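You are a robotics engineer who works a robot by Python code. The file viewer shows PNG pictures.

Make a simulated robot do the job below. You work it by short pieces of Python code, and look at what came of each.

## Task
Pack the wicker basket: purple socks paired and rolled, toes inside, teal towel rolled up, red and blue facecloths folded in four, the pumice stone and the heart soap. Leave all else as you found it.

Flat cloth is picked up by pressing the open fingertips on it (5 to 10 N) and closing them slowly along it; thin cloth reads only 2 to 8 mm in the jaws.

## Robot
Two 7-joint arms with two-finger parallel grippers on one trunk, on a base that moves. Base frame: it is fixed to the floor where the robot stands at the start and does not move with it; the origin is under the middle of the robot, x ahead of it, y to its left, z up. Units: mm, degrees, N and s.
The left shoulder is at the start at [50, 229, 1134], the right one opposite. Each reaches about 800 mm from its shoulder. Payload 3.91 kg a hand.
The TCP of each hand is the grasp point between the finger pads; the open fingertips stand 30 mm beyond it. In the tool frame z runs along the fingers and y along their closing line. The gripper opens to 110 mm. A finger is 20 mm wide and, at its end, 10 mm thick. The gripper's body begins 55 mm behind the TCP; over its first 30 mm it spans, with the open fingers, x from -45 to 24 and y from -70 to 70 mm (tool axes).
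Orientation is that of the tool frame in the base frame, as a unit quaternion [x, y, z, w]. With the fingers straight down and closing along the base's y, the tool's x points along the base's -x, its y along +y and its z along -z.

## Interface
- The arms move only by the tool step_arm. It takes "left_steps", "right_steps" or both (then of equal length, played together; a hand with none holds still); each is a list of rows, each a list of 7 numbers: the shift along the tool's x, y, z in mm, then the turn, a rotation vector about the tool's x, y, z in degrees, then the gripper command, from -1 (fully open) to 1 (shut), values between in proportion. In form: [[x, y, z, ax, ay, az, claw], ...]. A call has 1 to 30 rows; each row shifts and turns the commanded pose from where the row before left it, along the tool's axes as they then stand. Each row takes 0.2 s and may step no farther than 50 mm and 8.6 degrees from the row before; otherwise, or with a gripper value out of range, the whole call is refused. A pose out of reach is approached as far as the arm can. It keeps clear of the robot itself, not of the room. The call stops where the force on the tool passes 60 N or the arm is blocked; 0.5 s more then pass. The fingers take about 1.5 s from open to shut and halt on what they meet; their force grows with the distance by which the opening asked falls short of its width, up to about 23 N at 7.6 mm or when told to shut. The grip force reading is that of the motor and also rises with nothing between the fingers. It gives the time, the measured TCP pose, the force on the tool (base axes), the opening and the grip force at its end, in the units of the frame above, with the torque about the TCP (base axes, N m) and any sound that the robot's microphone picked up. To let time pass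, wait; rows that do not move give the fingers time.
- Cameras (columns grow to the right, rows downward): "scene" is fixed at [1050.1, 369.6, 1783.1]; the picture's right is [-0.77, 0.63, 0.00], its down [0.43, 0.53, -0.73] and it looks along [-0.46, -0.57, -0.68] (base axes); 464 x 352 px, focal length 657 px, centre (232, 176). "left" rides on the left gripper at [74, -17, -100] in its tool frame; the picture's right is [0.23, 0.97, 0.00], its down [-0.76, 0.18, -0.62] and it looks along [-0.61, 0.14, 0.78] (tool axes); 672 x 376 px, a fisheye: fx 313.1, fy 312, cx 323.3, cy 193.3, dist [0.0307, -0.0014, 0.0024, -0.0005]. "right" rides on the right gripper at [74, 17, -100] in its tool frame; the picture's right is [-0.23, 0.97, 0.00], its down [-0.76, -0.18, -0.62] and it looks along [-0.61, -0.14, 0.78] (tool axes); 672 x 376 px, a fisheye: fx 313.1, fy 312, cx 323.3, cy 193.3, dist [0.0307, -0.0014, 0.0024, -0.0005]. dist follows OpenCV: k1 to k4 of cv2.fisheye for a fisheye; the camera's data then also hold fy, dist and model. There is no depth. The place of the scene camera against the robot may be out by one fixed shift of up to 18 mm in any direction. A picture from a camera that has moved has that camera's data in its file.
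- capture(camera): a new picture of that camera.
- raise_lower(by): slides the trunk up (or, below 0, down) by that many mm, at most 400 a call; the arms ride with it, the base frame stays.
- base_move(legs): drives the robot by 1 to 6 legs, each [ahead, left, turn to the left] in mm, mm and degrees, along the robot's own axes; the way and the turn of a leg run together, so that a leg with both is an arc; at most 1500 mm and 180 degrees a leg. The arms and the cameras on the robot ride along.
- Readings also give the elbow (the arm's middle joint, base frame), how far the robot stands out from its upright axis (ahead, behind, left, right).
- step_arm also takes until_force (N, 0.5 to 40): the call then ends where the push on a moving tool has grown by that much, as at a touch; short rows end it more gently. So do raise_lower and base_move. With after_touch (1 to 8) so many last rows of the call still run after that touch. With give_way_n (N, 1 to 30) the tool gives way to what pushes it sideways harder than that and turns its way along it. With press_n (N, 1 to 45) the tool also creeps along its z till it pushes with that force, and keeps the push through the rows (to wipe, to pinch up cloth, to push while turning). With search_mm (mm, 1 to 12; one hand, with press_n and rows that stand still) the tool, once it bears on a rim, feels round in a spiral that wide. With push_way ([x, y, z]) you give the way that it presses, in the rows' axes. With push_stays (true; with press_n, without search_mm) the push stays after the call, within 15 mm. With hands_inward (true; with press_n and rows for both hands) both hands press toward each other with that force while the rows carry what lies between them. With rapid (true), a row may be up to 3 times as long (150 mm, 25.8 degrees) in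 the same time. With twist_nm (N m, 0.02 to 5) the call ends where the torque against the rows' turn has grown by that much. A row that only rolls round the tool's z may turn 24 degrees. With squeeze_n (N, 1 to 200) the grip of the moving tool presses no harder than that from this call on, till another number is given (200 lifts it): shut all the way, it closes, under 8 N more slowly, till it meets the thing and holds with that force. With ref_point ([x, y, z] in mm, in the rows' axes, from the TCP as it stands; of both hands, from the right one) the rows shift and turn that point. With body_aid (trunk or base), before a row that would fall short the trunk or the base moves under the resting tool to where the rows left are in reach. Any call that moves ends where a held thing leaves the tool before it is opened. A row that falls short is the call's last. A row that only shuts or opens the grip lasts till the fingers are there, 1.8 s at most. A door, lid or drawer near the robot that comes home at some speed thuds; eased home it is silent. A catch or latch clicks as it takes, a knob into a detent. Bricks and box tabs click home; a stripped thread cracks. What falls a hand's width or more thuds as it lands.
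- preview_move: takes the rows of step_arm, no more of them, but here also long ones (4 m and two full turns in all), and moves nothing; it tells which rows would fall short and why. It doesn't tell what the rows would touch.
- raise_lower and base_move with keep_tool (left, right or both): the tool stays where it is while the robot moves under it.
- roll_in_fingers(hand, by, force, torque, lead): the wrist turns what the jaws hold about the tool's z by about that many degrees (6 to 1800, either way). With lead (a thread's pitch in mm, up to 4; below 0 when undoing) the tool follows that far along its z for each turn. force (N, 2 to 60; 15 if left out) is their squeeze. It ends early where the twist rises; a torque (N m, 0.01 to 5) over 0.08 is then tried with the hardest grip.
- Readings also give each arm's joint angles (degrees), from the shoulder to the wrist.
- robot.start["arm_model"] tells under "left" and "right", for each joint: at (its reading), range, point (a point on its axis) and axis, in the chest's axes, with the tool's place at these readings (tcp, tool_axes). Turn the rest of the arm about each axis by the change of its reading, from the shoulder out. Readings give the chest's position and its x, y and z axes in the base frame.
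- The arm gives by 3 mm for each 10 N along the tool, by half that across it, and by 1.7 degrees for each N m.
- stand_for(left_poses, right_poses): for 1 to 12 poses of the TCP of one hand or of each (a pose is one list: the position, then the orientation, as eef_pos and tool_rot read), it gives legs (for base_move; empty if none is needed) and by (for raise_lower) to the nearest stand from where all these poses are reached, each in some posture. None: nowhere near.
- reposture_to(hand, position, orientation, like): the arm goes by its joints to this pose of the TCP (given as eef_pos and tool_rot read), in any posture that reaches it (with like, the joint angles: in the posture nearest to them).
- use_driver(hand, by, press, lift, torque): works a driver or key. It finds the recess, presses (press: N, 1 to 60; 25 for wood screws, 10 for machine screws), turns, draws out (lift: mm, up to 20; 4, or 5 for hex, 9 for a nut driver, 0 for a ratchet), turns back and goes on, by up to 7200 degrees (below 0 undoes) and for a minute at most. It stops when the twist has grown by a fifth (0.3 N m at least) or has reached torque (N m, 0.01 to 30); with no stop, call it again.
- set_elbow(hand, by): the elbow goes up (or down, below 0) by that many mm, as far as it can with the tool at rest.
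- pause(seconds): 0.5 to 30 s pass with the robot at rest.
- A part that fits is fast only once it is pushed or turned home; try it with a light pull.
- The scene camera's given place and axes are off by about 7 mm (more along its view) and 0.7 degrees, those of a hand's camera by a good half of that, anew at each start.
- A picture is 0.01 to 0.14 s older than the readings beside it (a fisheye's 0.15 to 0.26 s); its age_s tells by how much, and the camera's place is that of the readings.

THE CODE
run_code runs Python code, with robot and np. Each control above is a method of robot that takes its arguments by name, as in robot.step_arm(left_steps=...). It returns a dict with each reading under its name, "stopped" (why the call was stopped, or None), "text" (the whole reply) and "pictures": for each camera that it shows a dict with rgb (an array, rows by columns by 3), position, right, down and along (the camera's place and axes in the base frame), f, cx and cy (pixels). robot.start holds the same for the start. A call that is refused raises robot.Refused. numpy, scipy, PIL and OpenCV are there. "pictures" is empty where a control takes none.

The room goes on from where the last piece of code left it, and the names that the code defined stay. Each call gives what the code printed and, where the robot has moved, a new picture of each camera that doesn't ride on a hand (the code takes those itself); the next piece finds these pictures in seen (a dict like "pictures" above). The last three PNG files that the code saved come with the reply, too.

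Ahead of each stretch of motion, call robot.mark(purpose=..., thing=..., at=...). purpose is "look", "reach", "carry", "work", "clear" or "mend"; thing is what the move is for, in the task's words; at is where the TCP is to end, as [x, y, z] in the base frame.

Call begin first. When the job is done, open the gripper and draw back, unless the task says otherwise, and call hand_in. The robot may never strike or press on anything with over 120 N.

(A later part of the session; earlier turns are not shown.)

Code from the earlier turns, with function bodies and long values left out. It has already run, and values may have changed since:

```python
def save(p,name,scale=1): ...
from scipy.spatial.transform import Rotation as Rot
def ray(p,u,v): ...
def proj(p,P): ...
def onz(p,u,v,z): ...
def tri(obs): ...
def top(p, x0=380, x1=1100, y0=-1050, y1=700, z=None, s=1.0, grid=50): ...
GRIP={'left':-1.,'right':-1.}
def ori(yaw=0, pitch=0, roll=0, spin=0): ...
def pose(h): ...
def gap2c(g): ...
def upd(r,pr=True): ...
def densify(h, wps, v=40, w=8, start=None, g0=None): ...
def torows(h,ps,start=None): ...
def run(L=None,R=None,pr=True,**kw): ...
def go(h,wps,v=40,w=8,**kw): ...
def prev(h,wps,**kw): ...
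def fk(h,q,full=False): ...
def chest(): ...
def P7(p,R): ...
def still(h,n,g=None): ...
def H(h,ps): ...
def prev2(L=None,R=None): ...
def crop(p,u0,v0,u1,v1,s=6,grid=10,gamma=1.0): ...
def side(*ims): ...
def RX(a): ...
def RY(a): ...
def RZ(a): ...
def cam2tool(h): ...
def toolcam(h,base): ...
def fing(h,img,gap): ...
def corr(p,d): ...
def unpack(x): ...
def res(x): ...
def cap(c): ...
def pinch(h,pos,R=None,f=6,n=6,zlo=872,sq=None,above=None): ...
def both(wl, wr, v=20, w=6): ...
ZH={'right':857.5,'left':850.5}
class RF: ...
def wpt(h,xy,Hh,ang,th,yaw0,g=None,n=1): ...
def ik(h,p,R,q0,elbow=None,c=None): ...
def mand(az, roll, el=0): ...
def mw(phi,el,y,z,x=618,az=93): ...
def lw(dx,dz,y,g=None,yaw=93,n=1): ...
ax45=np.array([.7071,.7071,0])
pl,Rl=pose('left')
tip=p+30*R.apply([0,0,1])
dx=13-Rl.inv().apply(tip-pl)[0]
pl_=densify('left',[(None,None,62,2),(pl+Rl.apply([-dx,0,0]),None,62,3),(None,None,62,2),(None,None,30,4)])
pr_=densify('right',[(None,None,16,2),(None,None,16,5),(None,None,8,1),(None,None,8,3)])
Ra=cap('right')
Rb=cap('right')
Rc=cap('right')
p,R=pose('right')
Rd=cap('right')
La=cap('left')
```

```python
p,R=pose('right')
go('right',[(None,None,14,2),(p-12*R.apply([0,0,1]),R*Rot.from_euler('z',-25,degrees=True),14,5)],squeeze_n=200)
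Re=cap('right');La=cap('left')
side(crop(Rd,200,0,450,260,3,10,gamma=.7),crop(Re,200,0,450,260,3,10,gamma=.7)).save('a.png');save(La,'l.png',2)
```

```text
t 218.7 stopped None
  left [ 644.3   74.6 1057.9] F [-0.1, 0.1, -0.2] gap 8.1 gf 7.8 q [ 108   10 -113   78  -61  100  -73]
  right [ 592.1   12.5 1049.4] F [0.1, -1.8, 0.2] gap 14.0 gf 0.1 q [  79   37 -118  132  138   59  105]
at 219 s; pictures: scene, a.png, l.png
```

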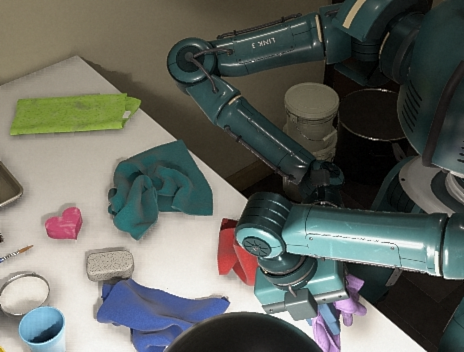

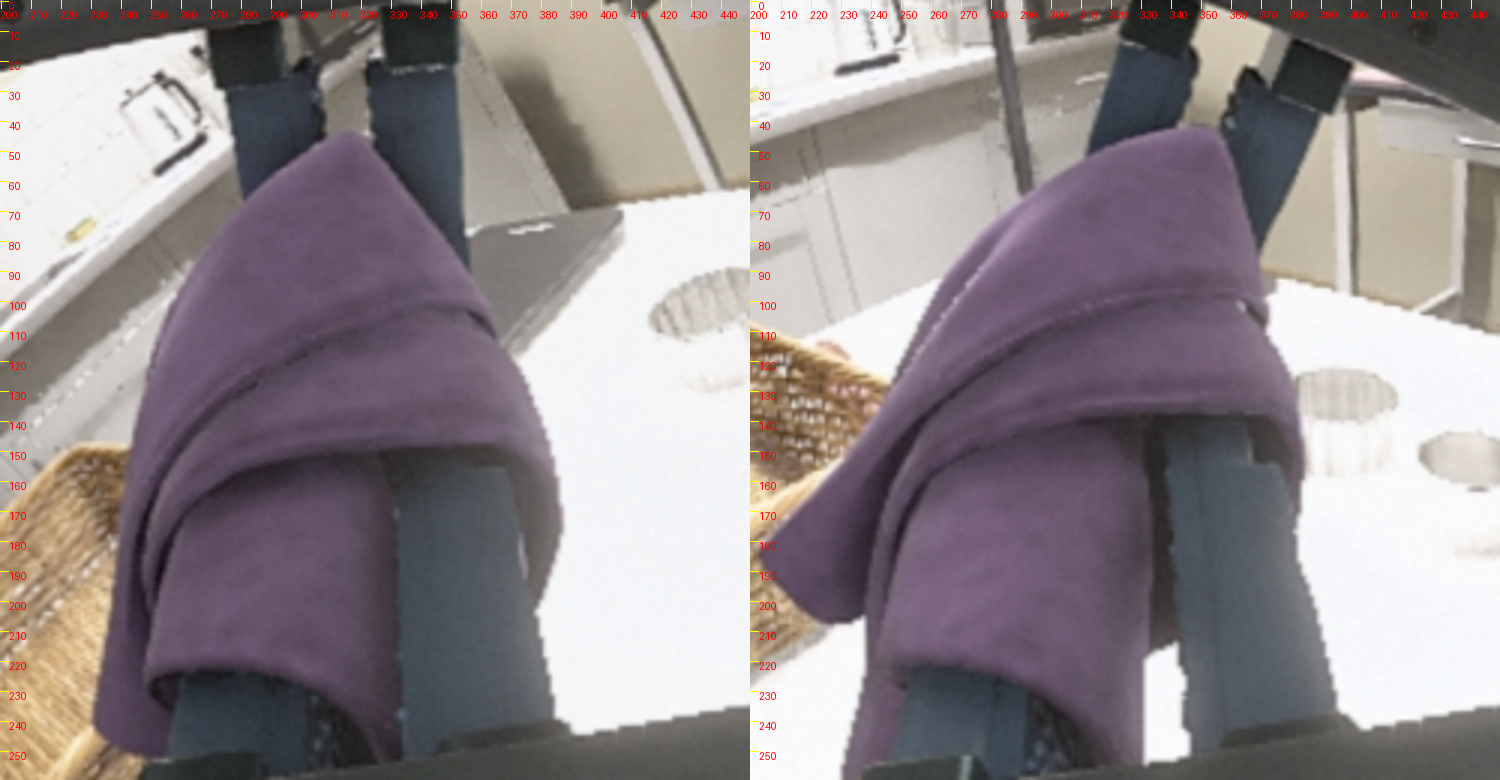

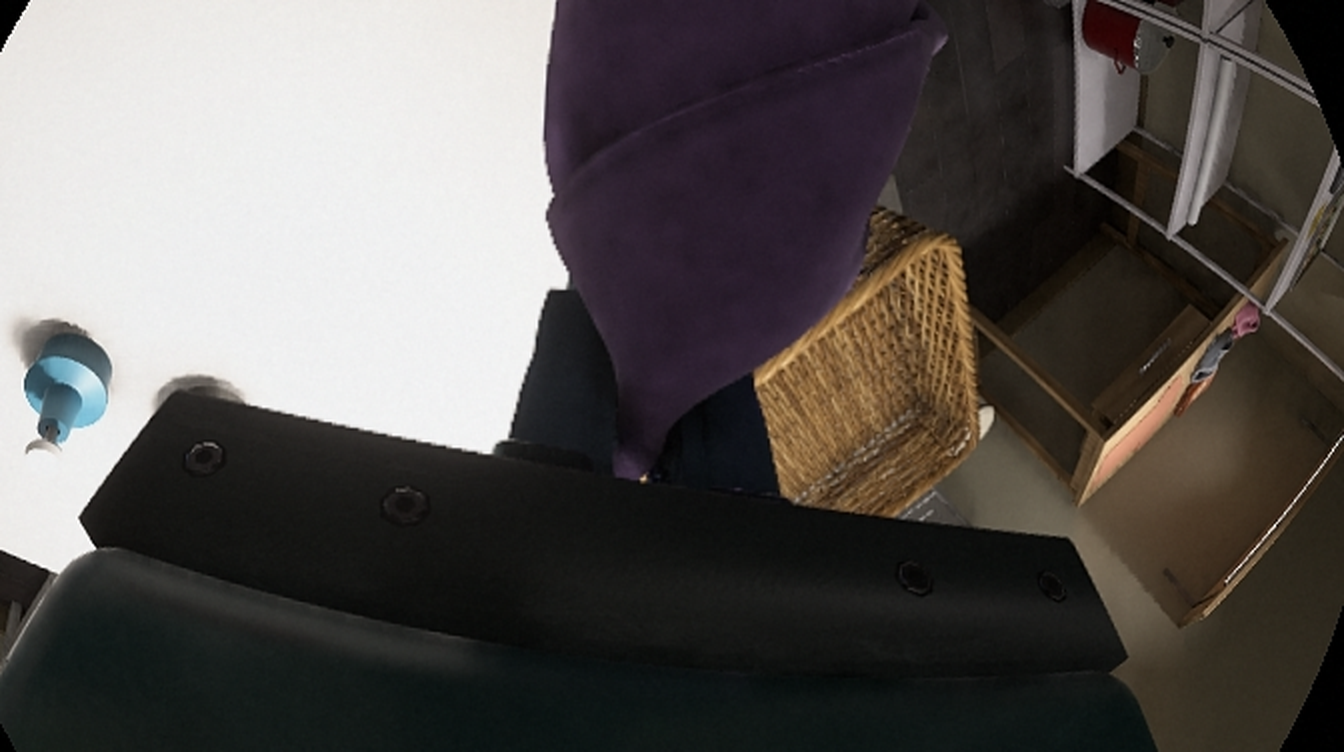

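```python
p,R=pose('right');z=R.apply([0,0,1])
R2_=R*Rot.from_euler('z',68,degrees=True)
robot.mark(purpose='mend',thing='purple socks',at=list(p+24*z))
go('right',[(p+24*z,R*Rot.from_euler('z',10,degrees=True),14,5),(p+24*z,R2_,14,8)])
Rd=cap('right')
go('right',[(p+6*z,None,14,6)])
Re=cap('right');La=cap('left')
side(crop(Rd,200,0,450,260,3,10,gamma=.7),crop(Re,200,0,450,260,3,10,gamma=.7)).save('a.png');save(La,'l.png',2)
```

```text
t 221.9 stopped None
  left [ 644.5   74.6 1058.2] F [0.4, 0.1, -0.1] gap 8.1 gf 8.8 q [ 108   10 -113   78  -61  100  -73]
  right [ 609.4   28.8 1049.7] F [-0.5, -1.9, 0.2] gap 14.0 gf 0.0 q [ 61  38 -97 128 142  48 158]
t 223.6 stopped None
  left [ 644.4   74.6 1058.2] F [-0.3, -0.1, -0.2] gap 8.1 gf 8.3 q [ 108   10 -113   78  -61  100  -73]
  right [ 596.4   17.  1049.6] F [0.0, -1.5, -0.2] gap 14.0 gf 0.0 q [ 60  41 -97 131 141  48 157]
at 224 s; pictures: scene, a.png, l.png
```

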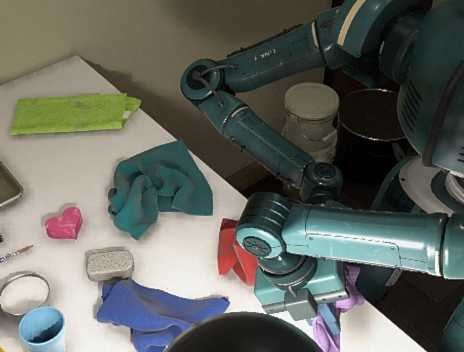

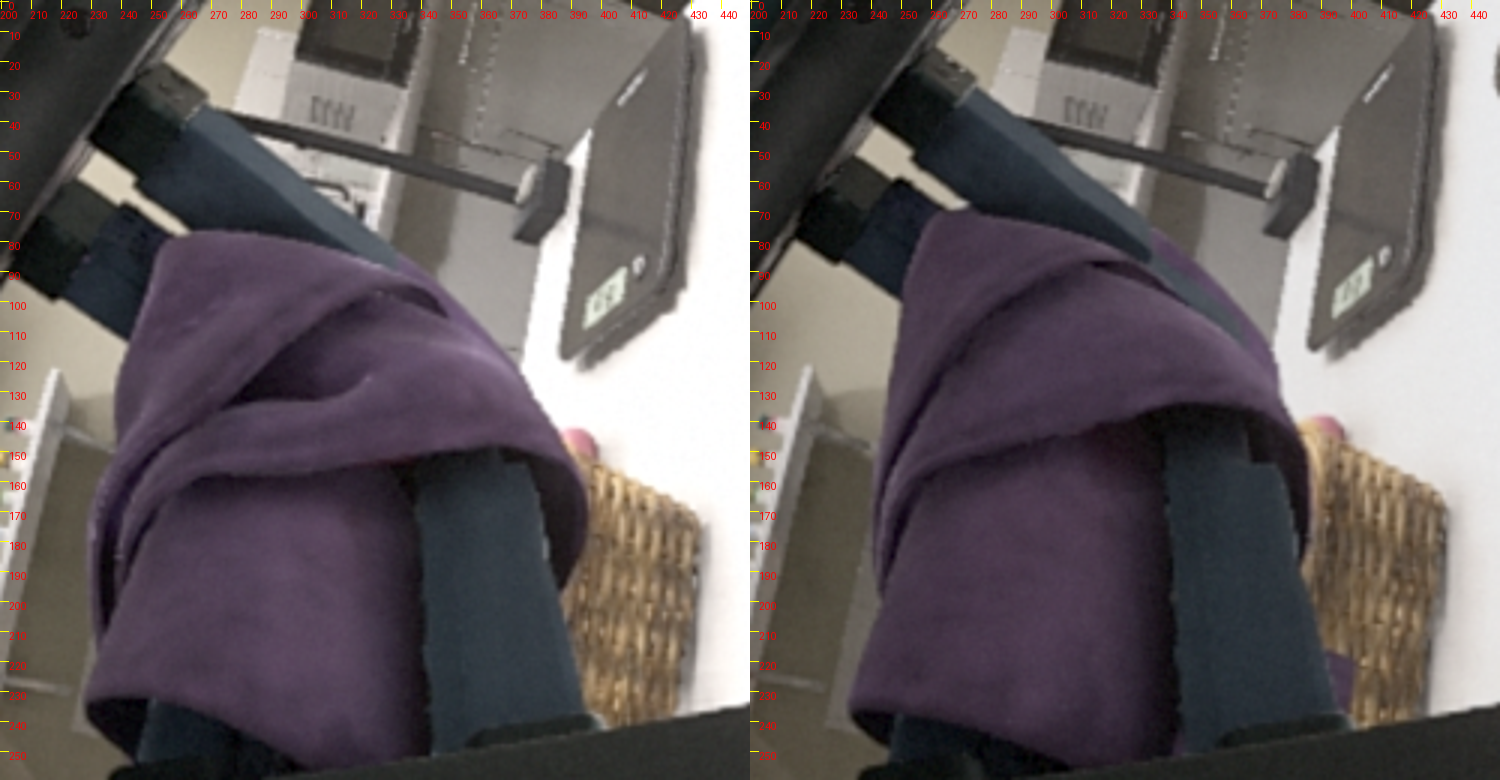

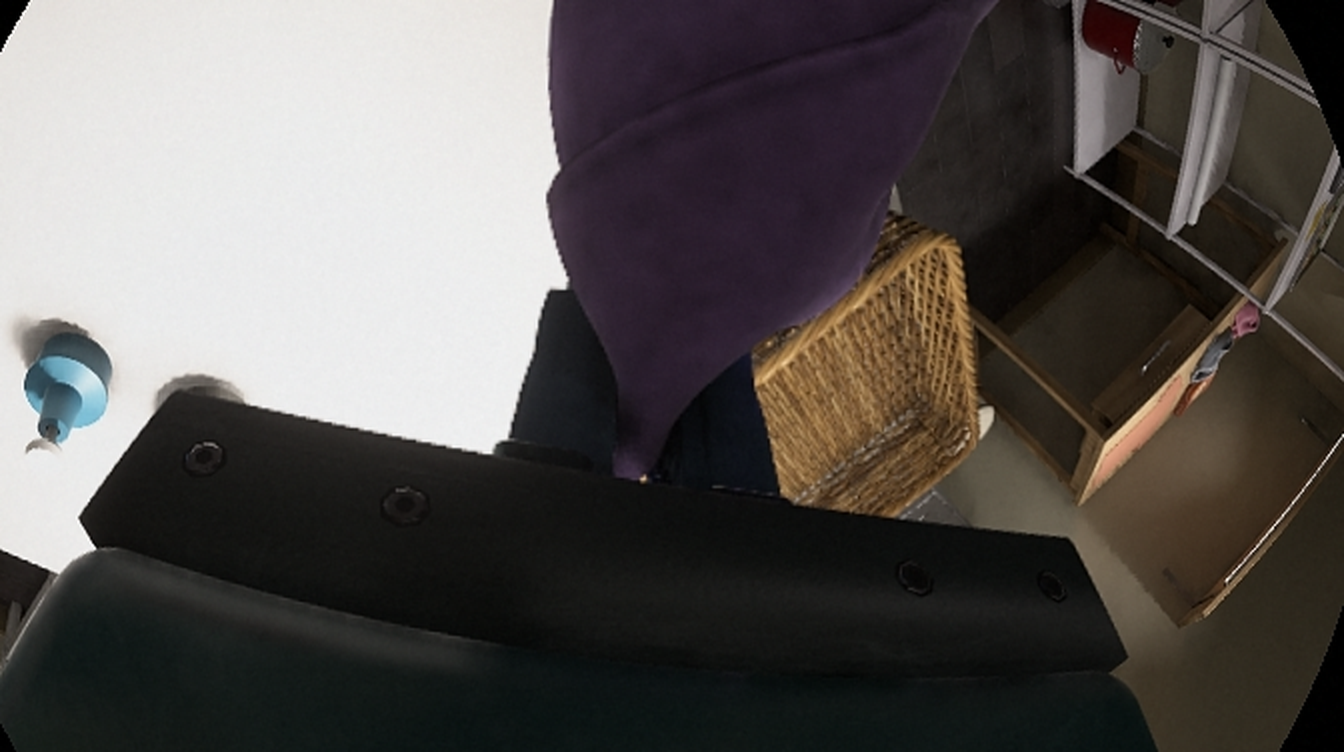

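```python
p,R=pose('right');z=R.apply([0,0,1]);pl,Rl=pose('left')
xt=Rl.inv().apply(p+30*z-pl)[0];print(xt)
robot.mark(purpose='mend',thing='purple socks',at=list(p+(xt-15)*z))
go('right',[(p+(xt-15)*z,None,14,6)])
p,R=pose('right');ex,ey,ez=R.as_matrix().T
def push_pose(zr,d,lean=20):
    # left fingertip centre over the wrapped finger: zr along right tool z, d out along -y
    T=p+zr*ez-d*ey+np.array([0,0,-7.])
    zl=ey*np.cos(np.radians(lean))-ez*np.sin(np.radians(lean))
    xl=-ez*np.cos(np.radians(lean))-ey*np.sin(np.radians(lean));yl=np.cross(zl,xl)
    Rn=Rot.from_matrix(np.array([xl,yl,zl]).T)
    return T-30*zl,Rn
pl,Rl=pose('left')
a=push_pose(0,75);b=push_pose(-50,48)
ps=densify('left',[(None,None,66,4),(pl+Rl.apply([0,0,-62]),None,66,3),(a[0],a[1],20),(b[0],b[1],5,4)],v=20,w=7)
if prev2(ps):
    run(ps)
    Re=cap('right');La=cap('left')
    crop(Re,100,0,450,260,3,10,gamma=.7).save('a.png');save(La,'l.png',2)
```

```text
44.81400337543681
t 225.2 stopped None
  left [ 645.5   75.5 1058.5] F [3.9, 3.5, 0.0] gap 8.1 gf 8.5 q [ 108   10 -113   78  -62  100  -74]
  right [ 616.1   36.6 1049.5] F [-3.9, -5.3, 0.3] gap 14.3 gf 0.3 q [ 61  36 -96 126 143  47 157]
PREV every row is in reach
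t 235.5 stopped None
  left [ 562.6   35.9 1110.9] F [5.0, 6.5, 2.9] gap 9.7 gf 0.6 q [ 111   45 -102  125  -74   50  -62]
  right [ 615.3   36.5 1048.6] F [-5.0, -7.8, -3.0] gap 14.0 gf 0.0 q [ 60  36 -96 126 142  47 157]
at 236 s; pictures: scene, a.png, l.png
```

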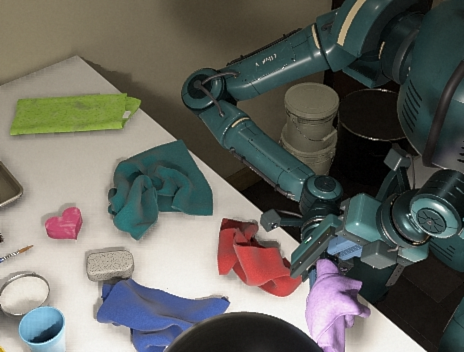

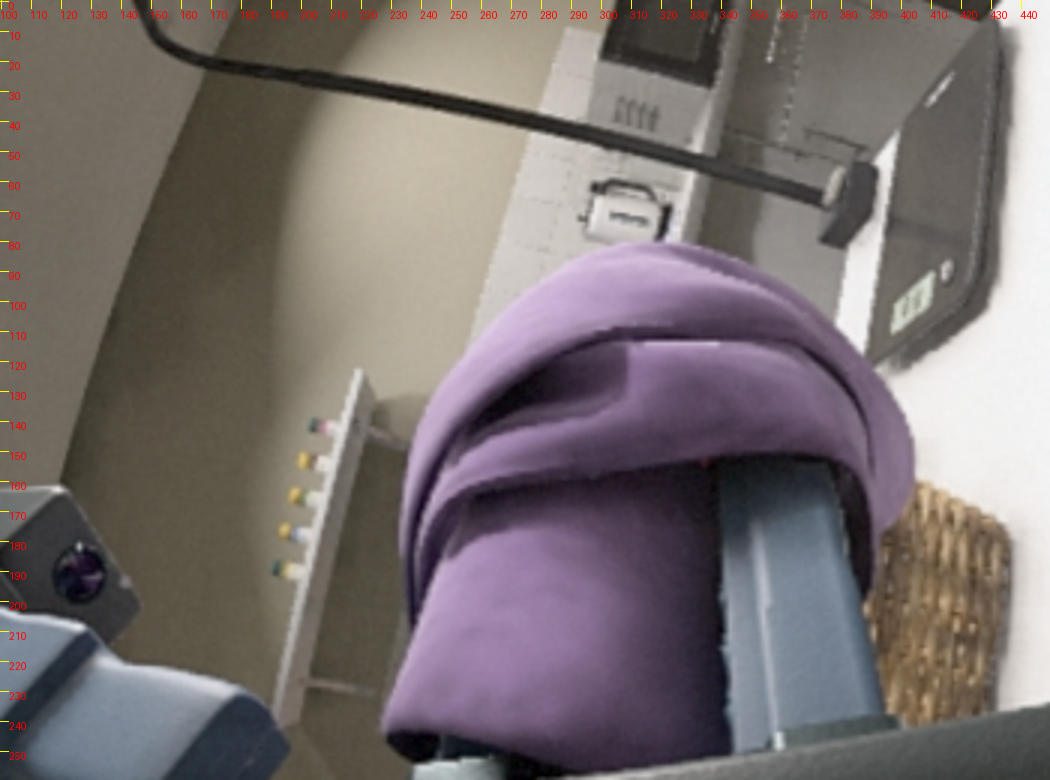

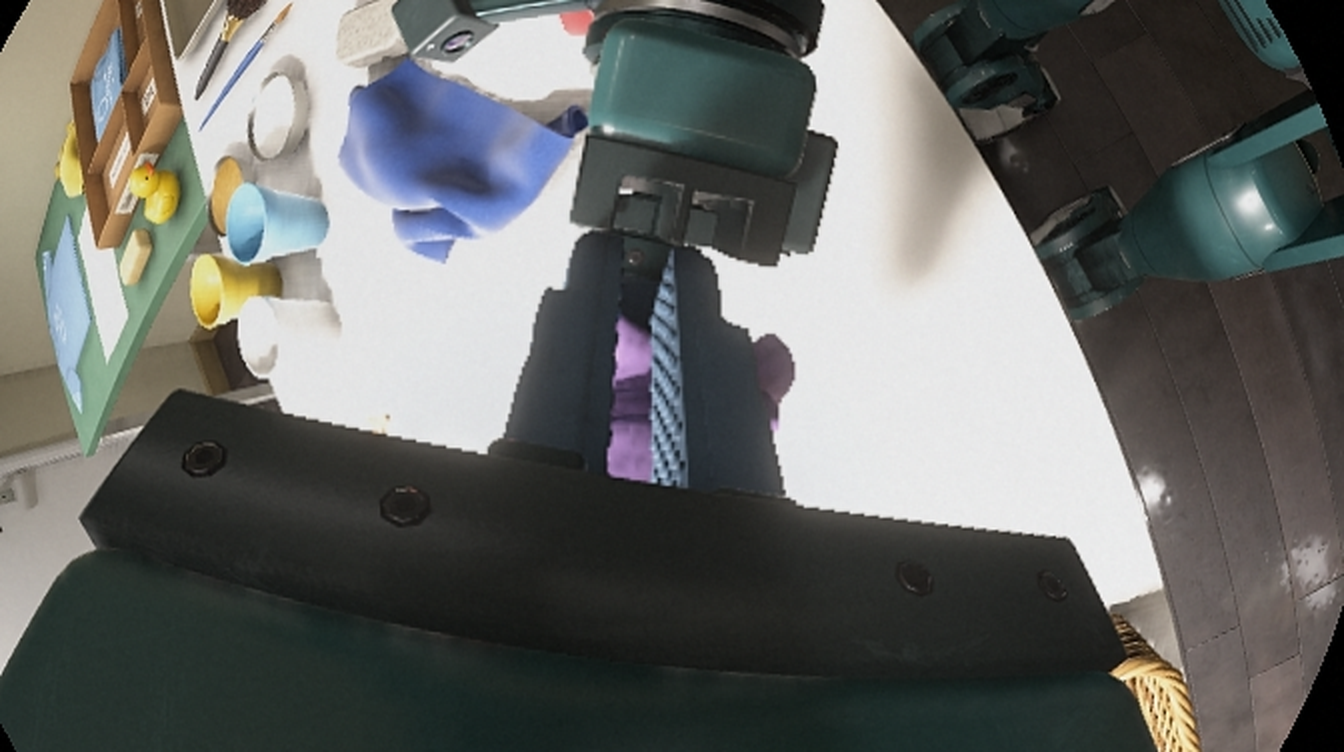

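```python
pl,Rl=pose('left')
go('left',[(pl+8*ez,None,None,2)])
p,R=pose('right');ex,ey,ez=R.as_matrix().T
def rel():
    p,R=pose('right');pl,Rl=pose('left');return R.inv().apply(pl+30*Rl.apply([0,0,1])+[0,0,7]-p).round(1)
print(rel())
pl,Rl=pose('left')
go('left',[(pl+30*ey,None,None,8)],until_force=1.5);print(rel())
Re=cap('right');La=cap('left')
crop(Re,100,60,450,280,4,10,gamma=.7).save('a.png');save(La,'l.png',2)
```

```text
t 238.2 stopped None
  left [ 566.3   39.  1109.4] F [0.0, 0.3, -0.1] gap 5.1 gf 0.0 q [ 112   45 -102  125  -72   49  -65]
  right [ 617.8   38.7 1049.8] F [-0.1, -1.5, 0.3] gap 14.0 gf 0.0 q [ 61  36 -96 126 143  47 157]
[  0.6 -48.2 -46.3]
t 239.8 stopped stopped in row 5 (left hand): the force on the tool changed by as much as was asked; the commanded pose now lies on the row's line, as far along as the tool got
  left [ 570.9   35.1 1098.6] F [-0.3, 0.8, 0.6] gap 4.8 gf 0.1 q [ 110   44 -103  124  -74   48  -64]
  right [ 617.6   38.5 1049.5] F [0.7, -2.2, -0.4] gap 13.8 gf 0.1 q [ 61  36 -96 126 144  47 157]
[  0.6 -36.  -45.7]
at 240 s; pictures: scene, a.png, l.png
```

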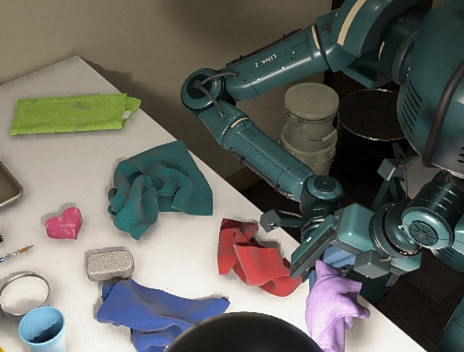

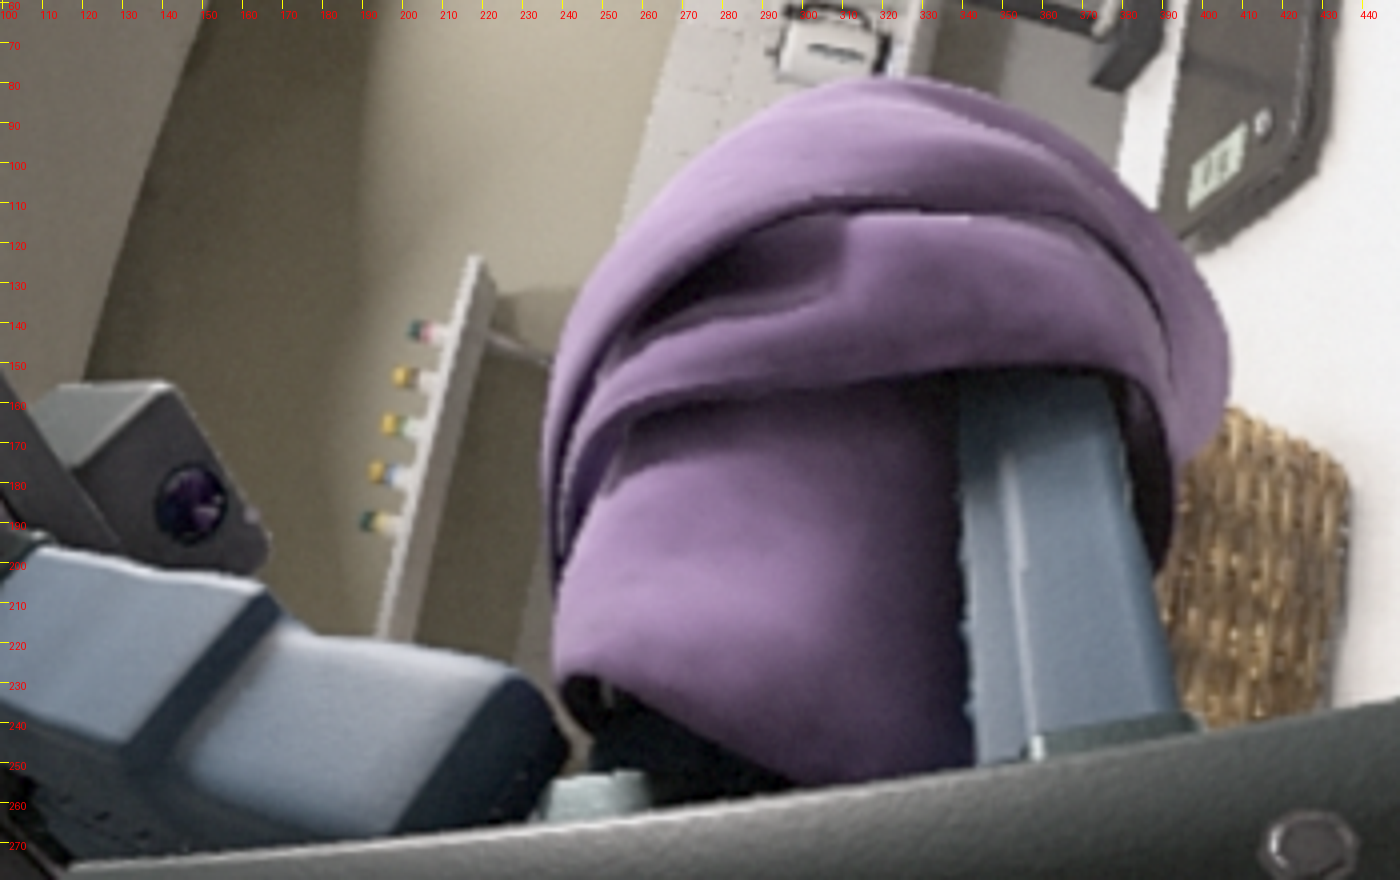

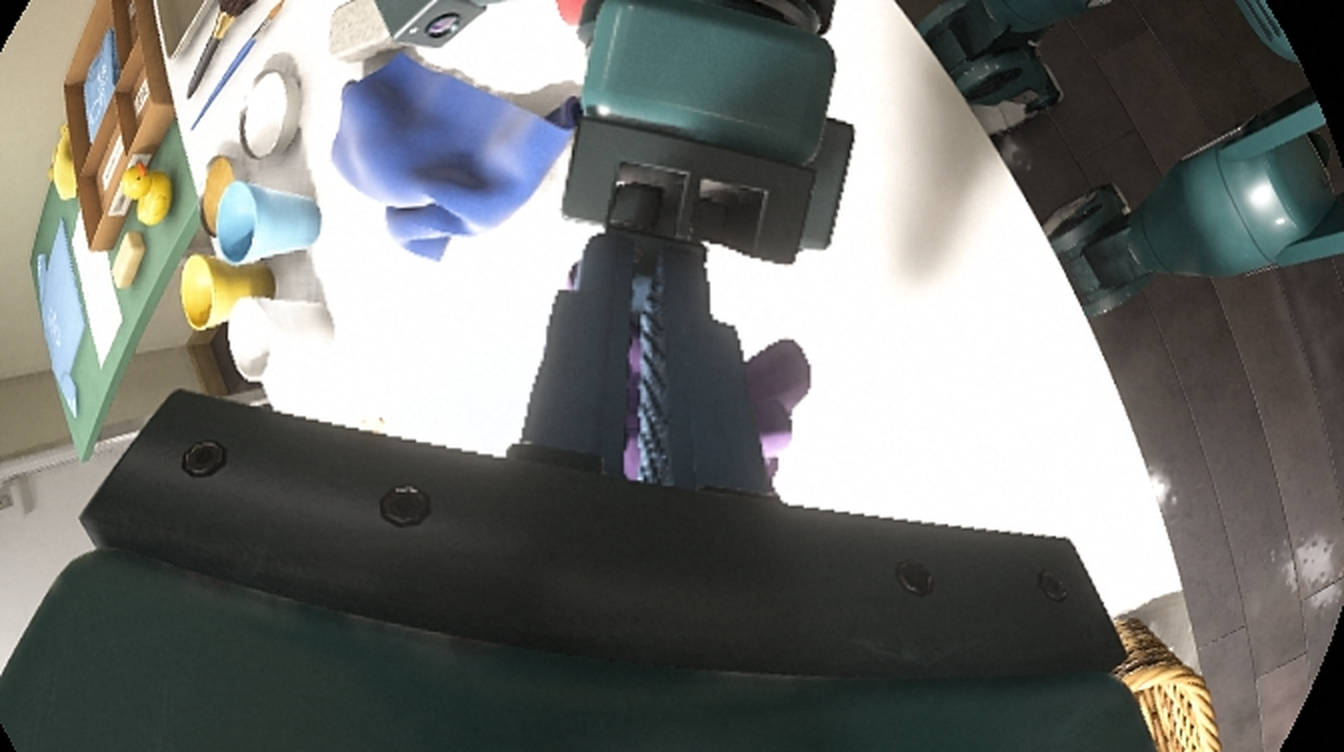

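```python
import inspect
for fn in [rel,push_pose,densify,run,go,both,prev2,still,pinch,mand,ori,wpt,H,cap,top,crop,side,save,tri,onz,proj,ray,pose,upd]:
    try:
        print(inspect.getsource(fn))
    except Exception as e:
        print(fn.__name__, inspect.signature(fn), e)
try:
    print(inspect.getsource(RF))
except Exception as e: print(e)
print(GRIP, ZH)
print(pose('left'), pose('right'))
pl=cap('left'); pr=cap('right'); ps=cap('scene')
save(pl,'l',2); save(pr,'r',2); save(ps,'s',2)
```

```text
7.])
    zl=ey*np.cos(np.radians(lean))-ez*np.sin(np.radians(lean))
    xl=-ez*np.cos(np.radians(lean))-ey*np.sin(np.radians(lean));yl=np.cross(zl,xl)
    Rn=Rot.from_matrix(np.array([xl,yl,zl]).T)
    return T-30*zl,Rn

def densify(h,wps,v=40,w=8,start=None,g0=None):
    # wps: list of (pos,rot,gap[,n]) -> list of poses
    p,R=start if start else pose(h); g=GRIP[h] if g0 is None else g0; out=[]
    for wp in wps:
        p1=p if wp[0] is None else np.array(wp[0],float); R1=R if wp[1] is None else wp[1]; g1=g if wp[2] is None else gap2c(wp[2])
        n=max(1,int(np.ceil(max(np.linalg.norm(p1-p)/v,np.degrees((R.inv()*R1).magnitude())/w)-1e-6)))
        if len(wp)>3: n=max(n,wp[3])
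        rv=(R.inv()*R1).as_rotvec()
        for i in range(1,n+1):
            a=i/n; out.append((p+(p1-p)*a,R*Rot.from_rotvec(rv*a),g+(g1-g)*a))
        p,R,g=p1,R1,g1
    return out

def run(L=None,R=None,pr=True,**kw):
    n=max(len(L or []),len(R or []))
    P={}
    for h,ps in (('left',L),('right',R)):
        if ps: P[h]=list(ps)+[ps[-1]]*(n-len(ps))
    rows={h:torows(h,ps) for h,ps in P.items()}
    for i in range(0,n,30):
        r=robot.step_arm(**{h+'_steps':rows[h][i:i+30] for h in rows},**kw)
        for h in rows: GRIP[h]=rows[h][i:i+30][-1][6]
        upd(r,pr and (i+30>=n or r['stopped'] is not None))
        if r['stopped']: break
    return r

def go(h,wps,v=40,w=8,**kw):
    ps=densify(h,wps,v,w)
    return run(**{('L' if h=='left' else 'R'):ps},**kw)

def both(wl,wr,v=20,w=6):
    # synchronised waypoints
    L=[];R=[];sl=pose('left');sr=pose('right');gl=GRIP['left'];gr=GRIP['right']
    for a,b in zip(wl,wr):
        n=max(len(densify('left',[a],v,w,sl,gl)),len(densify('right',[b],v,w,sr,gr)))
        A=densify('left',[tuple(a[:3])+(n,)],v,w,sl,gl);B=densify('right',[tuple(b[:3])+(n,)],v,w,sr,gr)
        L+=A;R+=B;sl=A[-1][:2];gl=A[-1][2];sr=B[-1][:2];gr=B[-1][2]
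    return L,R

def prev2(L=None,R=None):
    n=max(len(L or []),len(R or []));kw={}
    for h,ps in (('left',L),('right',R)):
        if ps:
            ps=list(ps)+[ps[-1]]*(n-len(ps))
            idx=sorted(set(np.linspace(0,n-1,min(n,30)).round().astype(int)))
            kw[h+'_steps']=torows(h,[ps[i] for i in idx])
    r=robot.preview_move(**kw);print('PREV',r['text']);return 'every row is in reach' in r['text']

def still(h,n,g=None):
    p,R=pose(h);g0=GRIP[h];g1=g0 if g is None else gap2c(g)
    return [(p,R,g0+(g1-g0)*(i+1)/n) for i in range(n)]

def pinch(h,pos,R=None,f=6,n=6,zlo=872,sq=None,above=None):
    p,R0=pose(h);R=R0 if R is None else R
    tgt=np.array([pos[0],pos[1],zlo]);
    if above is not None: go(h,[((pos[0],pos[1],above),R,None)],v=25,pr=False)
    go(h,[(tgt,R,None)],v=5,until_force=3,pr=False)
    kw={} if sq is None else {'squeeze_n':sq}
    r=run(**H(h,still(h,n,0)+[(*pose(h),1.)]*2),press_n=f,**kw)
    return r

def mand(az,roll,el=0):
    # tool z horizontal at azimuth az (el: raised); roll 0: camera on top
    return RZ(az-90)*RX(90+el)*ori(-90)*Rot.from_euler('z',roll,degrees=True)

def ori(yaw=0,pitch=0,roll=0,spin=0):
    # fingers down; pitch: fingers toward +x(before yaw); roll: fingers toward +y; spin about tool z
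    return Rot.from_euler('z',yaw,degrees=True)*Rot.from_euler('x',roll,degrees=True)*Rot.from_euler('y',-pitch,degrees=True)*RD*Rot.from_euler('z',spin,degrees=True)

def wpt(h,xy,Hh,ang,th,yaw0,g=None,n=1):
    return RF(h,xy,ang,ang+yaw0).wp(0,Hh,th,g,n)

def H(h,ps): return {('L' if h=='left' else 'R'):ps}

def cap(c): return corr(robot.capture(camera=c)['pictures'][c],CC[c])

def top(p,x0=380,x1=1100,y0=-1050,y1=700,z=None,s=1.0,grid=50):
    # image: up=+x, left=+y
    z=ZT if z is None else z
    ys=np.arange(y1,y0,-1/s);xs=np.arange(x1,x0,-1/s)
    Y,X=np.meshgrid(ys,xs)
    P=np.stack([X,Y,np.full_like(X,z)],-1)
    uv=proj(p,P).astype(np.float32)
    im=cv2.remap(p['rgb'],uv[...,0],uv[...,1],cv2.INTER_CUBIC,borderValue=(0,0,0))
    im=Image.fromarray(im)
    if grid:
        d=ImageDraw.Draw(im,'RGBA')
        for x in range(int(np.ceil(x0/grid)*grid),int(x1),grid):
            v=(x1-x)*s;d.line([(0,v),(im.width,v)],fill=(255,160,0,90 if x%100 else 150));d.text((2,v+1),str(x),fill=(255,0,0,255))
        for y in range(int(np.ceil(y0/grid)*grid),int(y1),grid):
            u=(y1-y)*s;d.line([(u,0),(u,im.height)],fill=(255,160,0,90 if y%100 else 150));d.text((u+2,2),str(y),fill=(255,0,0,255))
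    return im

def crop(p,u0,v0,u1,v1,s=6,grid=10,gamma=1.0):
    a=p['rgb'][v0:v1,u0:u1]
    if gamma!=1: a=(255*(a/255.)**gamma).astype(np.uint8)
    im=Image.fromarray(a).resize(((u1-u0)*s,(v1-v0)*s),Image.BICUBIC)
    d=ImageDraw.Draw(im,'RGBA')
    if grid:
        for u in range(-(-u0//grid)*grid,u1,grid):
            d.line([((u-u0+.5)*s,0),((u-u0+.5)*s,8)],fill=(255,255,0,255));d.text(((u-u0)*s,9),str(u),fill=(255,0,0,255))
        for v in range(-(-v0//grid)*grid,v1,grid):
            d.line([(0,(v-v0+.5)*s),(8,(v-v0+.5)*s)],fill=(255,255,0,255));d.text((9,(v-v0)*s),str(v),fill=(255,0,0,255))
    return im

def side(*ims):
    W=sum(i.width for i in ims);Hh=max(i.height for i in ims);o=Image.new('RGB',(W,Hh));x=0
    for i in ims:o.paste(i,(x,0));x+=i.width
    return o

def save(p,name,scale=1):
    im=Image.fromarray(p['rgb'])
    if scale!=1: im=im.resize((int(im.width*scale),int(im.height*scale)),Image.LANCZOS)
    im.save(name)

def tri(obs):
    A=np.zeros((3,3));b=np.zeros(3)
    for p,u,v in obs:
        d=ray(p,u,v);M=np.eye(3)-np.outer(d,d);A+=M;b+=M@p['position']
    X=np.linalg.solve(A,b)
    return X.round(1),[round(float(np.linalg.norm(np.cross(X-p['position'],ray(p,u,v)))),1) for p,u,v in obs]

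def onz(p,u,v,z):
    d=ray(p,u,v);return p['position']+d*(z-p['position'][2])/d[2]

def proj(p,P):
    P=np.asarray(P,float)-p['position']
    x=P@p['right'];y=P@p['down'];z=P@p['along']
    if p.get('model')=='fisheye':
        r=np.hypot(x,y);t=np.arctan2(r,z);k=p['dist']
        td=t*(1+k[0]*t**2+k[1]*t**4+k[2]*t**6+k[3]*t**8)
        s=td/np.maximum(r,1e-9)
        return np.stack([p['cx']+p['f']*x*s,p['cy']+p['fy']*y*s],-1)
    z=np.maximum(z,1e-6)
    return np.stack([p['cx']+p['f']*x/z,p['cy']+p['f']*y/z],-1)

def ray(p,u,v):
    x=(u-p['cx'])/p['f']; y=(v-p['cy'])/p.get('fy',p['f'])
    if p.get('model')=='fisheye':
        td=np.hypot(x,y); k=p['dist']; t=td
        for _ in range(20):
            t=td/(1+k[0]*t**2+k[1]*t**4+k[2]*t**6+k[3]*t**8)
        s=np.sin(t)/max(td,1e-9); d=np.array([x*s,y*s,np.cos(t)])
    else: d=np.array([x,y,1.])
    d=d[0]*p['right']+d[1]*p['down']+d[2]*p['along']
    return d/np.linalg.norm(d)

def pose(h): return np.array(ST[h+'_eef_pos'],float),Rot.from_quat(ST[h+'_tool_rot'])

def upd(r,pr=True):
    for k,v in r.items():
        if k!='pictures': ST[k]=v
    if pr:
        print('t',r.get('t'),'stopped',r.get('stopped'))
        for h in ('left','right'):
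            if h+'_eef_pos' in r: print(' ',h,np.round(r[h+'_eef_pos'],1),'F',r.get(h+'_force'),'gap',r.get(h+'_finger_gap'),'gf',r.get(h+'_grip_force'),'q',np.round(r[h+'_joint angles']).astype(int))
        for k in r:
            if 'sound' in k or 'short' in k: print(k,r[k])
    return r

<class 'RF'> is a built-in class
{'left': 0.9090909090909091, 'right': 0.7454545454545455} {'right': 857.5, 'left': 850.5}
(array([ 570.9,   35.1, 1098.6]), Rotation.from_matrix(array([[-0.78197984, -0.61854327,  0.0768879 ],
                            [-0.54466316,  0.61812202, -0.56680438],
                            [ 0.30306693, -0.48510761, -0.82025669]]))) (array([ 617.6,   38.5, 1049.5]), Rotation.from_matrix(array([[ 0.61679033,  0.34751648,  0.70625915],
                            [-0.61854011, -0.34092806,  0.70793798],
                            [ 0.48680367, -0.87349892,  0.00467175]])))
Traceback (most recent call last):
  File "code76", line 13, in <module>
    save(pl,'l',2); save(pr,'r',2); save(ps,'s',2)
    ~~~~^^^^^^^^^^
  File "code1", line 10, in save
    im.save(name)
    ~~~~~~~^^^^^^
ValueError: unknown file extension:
at 240 s; pictures: none, as the robot has not moved
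```

```python
save(pl,'l.png',2); save(pr,'r.png',2); save(ps,'s.png',2)
```

```text
at 240 s; pictures: l.png, r.png, s.png
```

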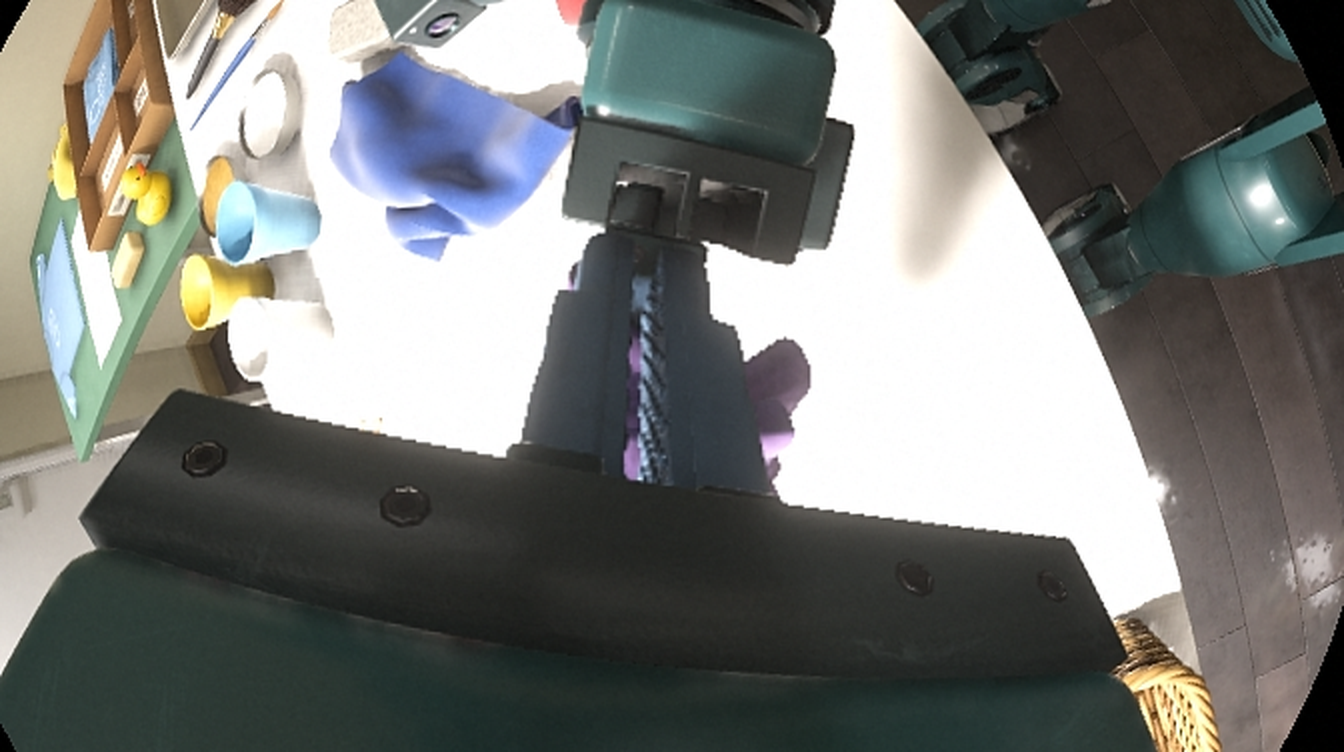

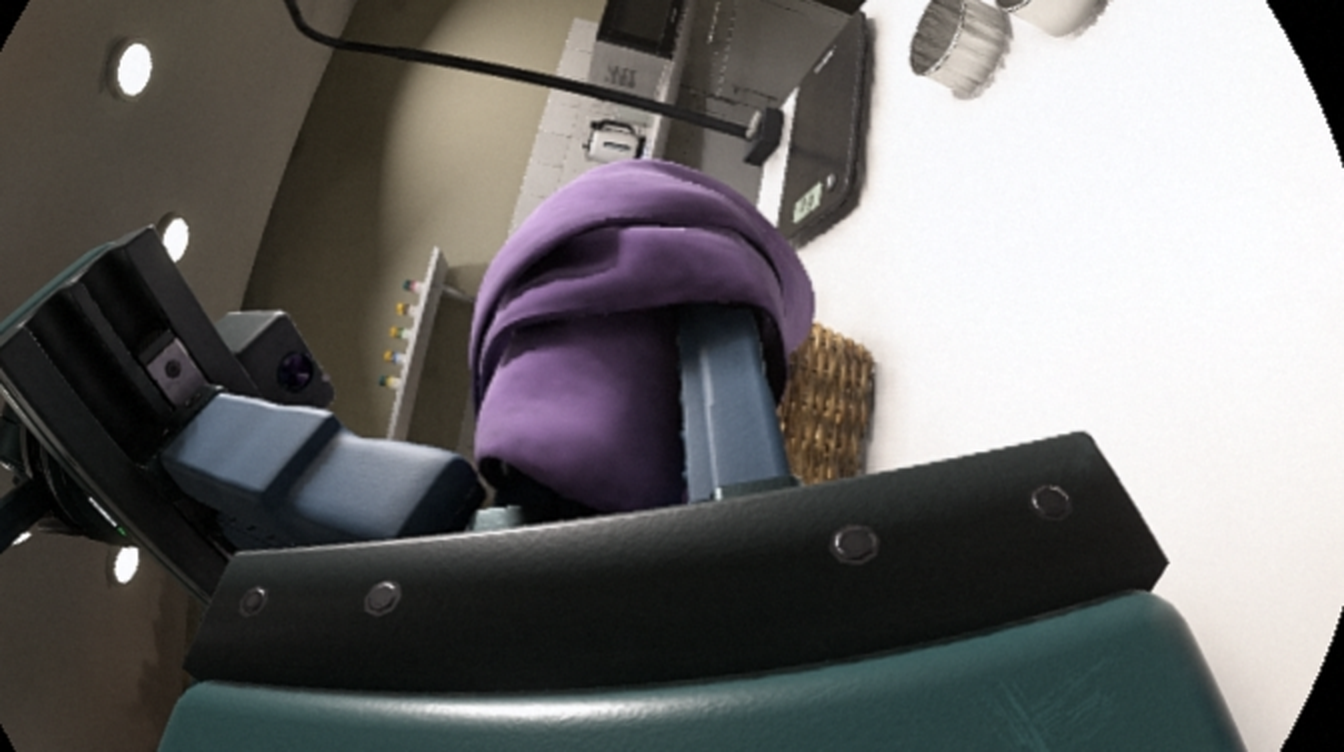

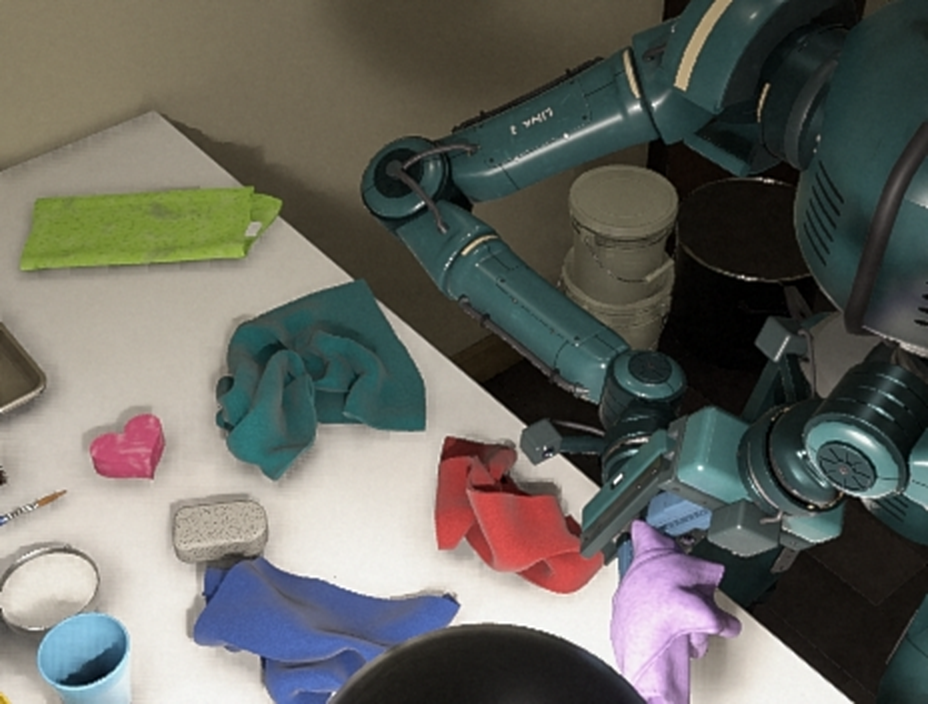

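```python
p,R=pose('right')
def tf(pic,u,v,x,h='right'):
    p,R=pose(h);o=R.inv().apply(pic['position']-p);d=R.inv().apply(ray(pic,u,v));return (o+d*(x-o[0])/d[0]).round(1)
for nm,(u,v) in dict(car_out=(237,256),car_in=(262,254),car2_out=(400,240),car2_in=(360,245),f2_out=(395,238),f2_in=(345,250),f2_top=(377,155),core_l=(238,228),core_e=(300,254),ltip=(242,245)).items():
    print(nm,tf(pr,u,v,10),tf(pr,u,v,0))
crop(pr,180,130,420,290,5,20,0.6).save('a.png')
```

```text
car_out [ 10.  -25.1 -37.6] [  0.  -31.8 -28.3]
car_in [ 10.  -16.9 -38. ] [  0.  -22.2 -28.8]
car2_out [ 10.   22.2 -40.5] [  0.   23.1 -31.7]
car2_in [ 10.   11.4 -39.9] [  0.   10.6 -31. ]
f2_out [ 10.   21.  -39.5] [  0.   21.7 -30.5]
f2_in [ 10.    7.3 -40.9] [  0.    5.8 -32.1]
f2_top [10.  21.5  2.5] [ 0.  22.2 18.2]
core_l [ 10.  -27.6 -25.1] [  0.  -34.6 -13.8]
core_e [ 10.   -5.3 -40. ] [  0.   -8.7 -31. ]
ltip [ 10.  -24.4 -33.2] [  0.  -30.9 -23.2]
at 240 s; pictures: a.png
```

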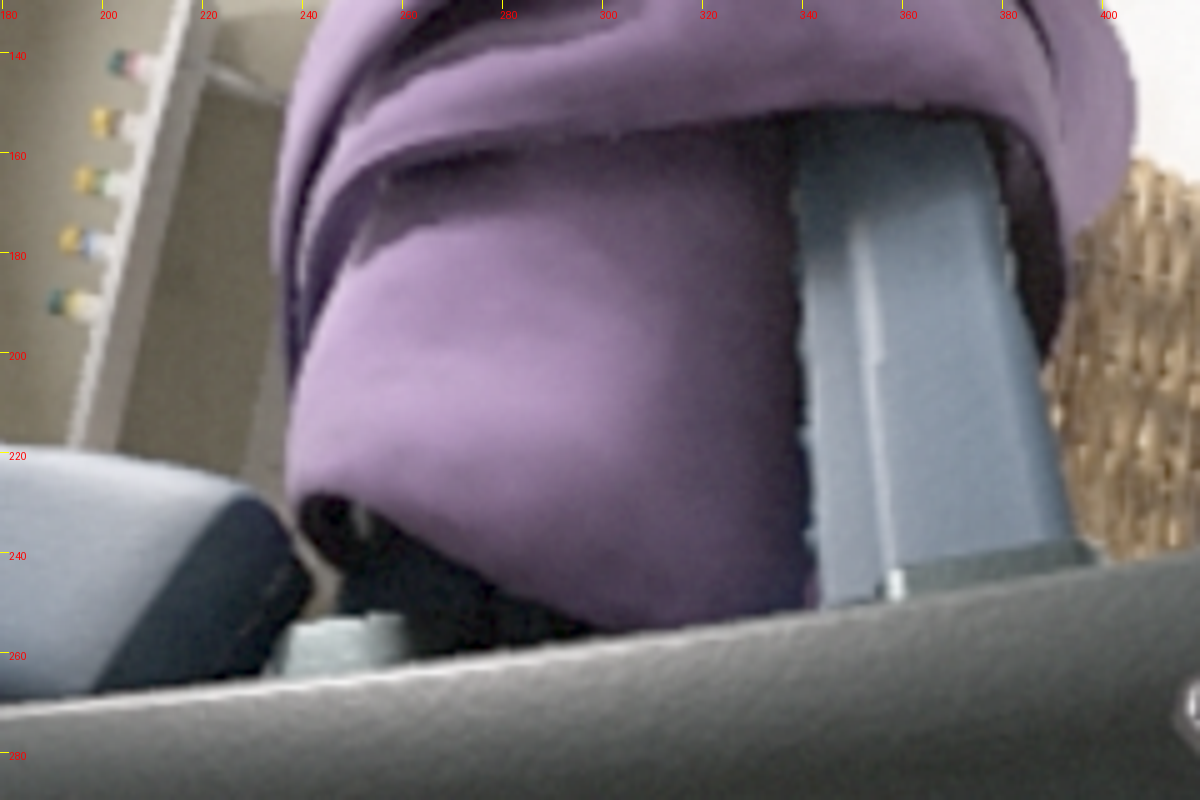

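```python
pl0,Rl0=pose('left')
ex,ey,ez=R.as_matrix().T
w=[(pl0+10*ez+0*ey,Rl0,None),(pl0+18*ez+1.5*ey,Rl0,None),(pl0+36*ez+2*ey,Rl0,None)]
robot.mark(purpose='work',thing='purple socks',at=list(w[-1][0].round()))
r=go('left',w,v=5,until_force=7)
print(rel())
pl=cap('left'); pr=cap('right'); ps=cap('scene')
save(pr,'r.png',2); crop(ps,260,200,440,352,6,0).save('s.png')
```

```text
t 242.2 stopped None
  left [ 596.8   60.6 1097.4] F [-2.8, -0.3, 3.0] gap 5.1 gf 0.3 q [ 108   48 -102  119  -70   51  -74]
  right [ 618.6   38.6 1048. ] F [2.9, -0.9, -2.9] gap 13.3 gf 0.0 q [ 61  36 -96 125 144  47 157]
[  0.3 -36.2 -10.4]
at 242 s; pictures: scene, r.png, s.png
```

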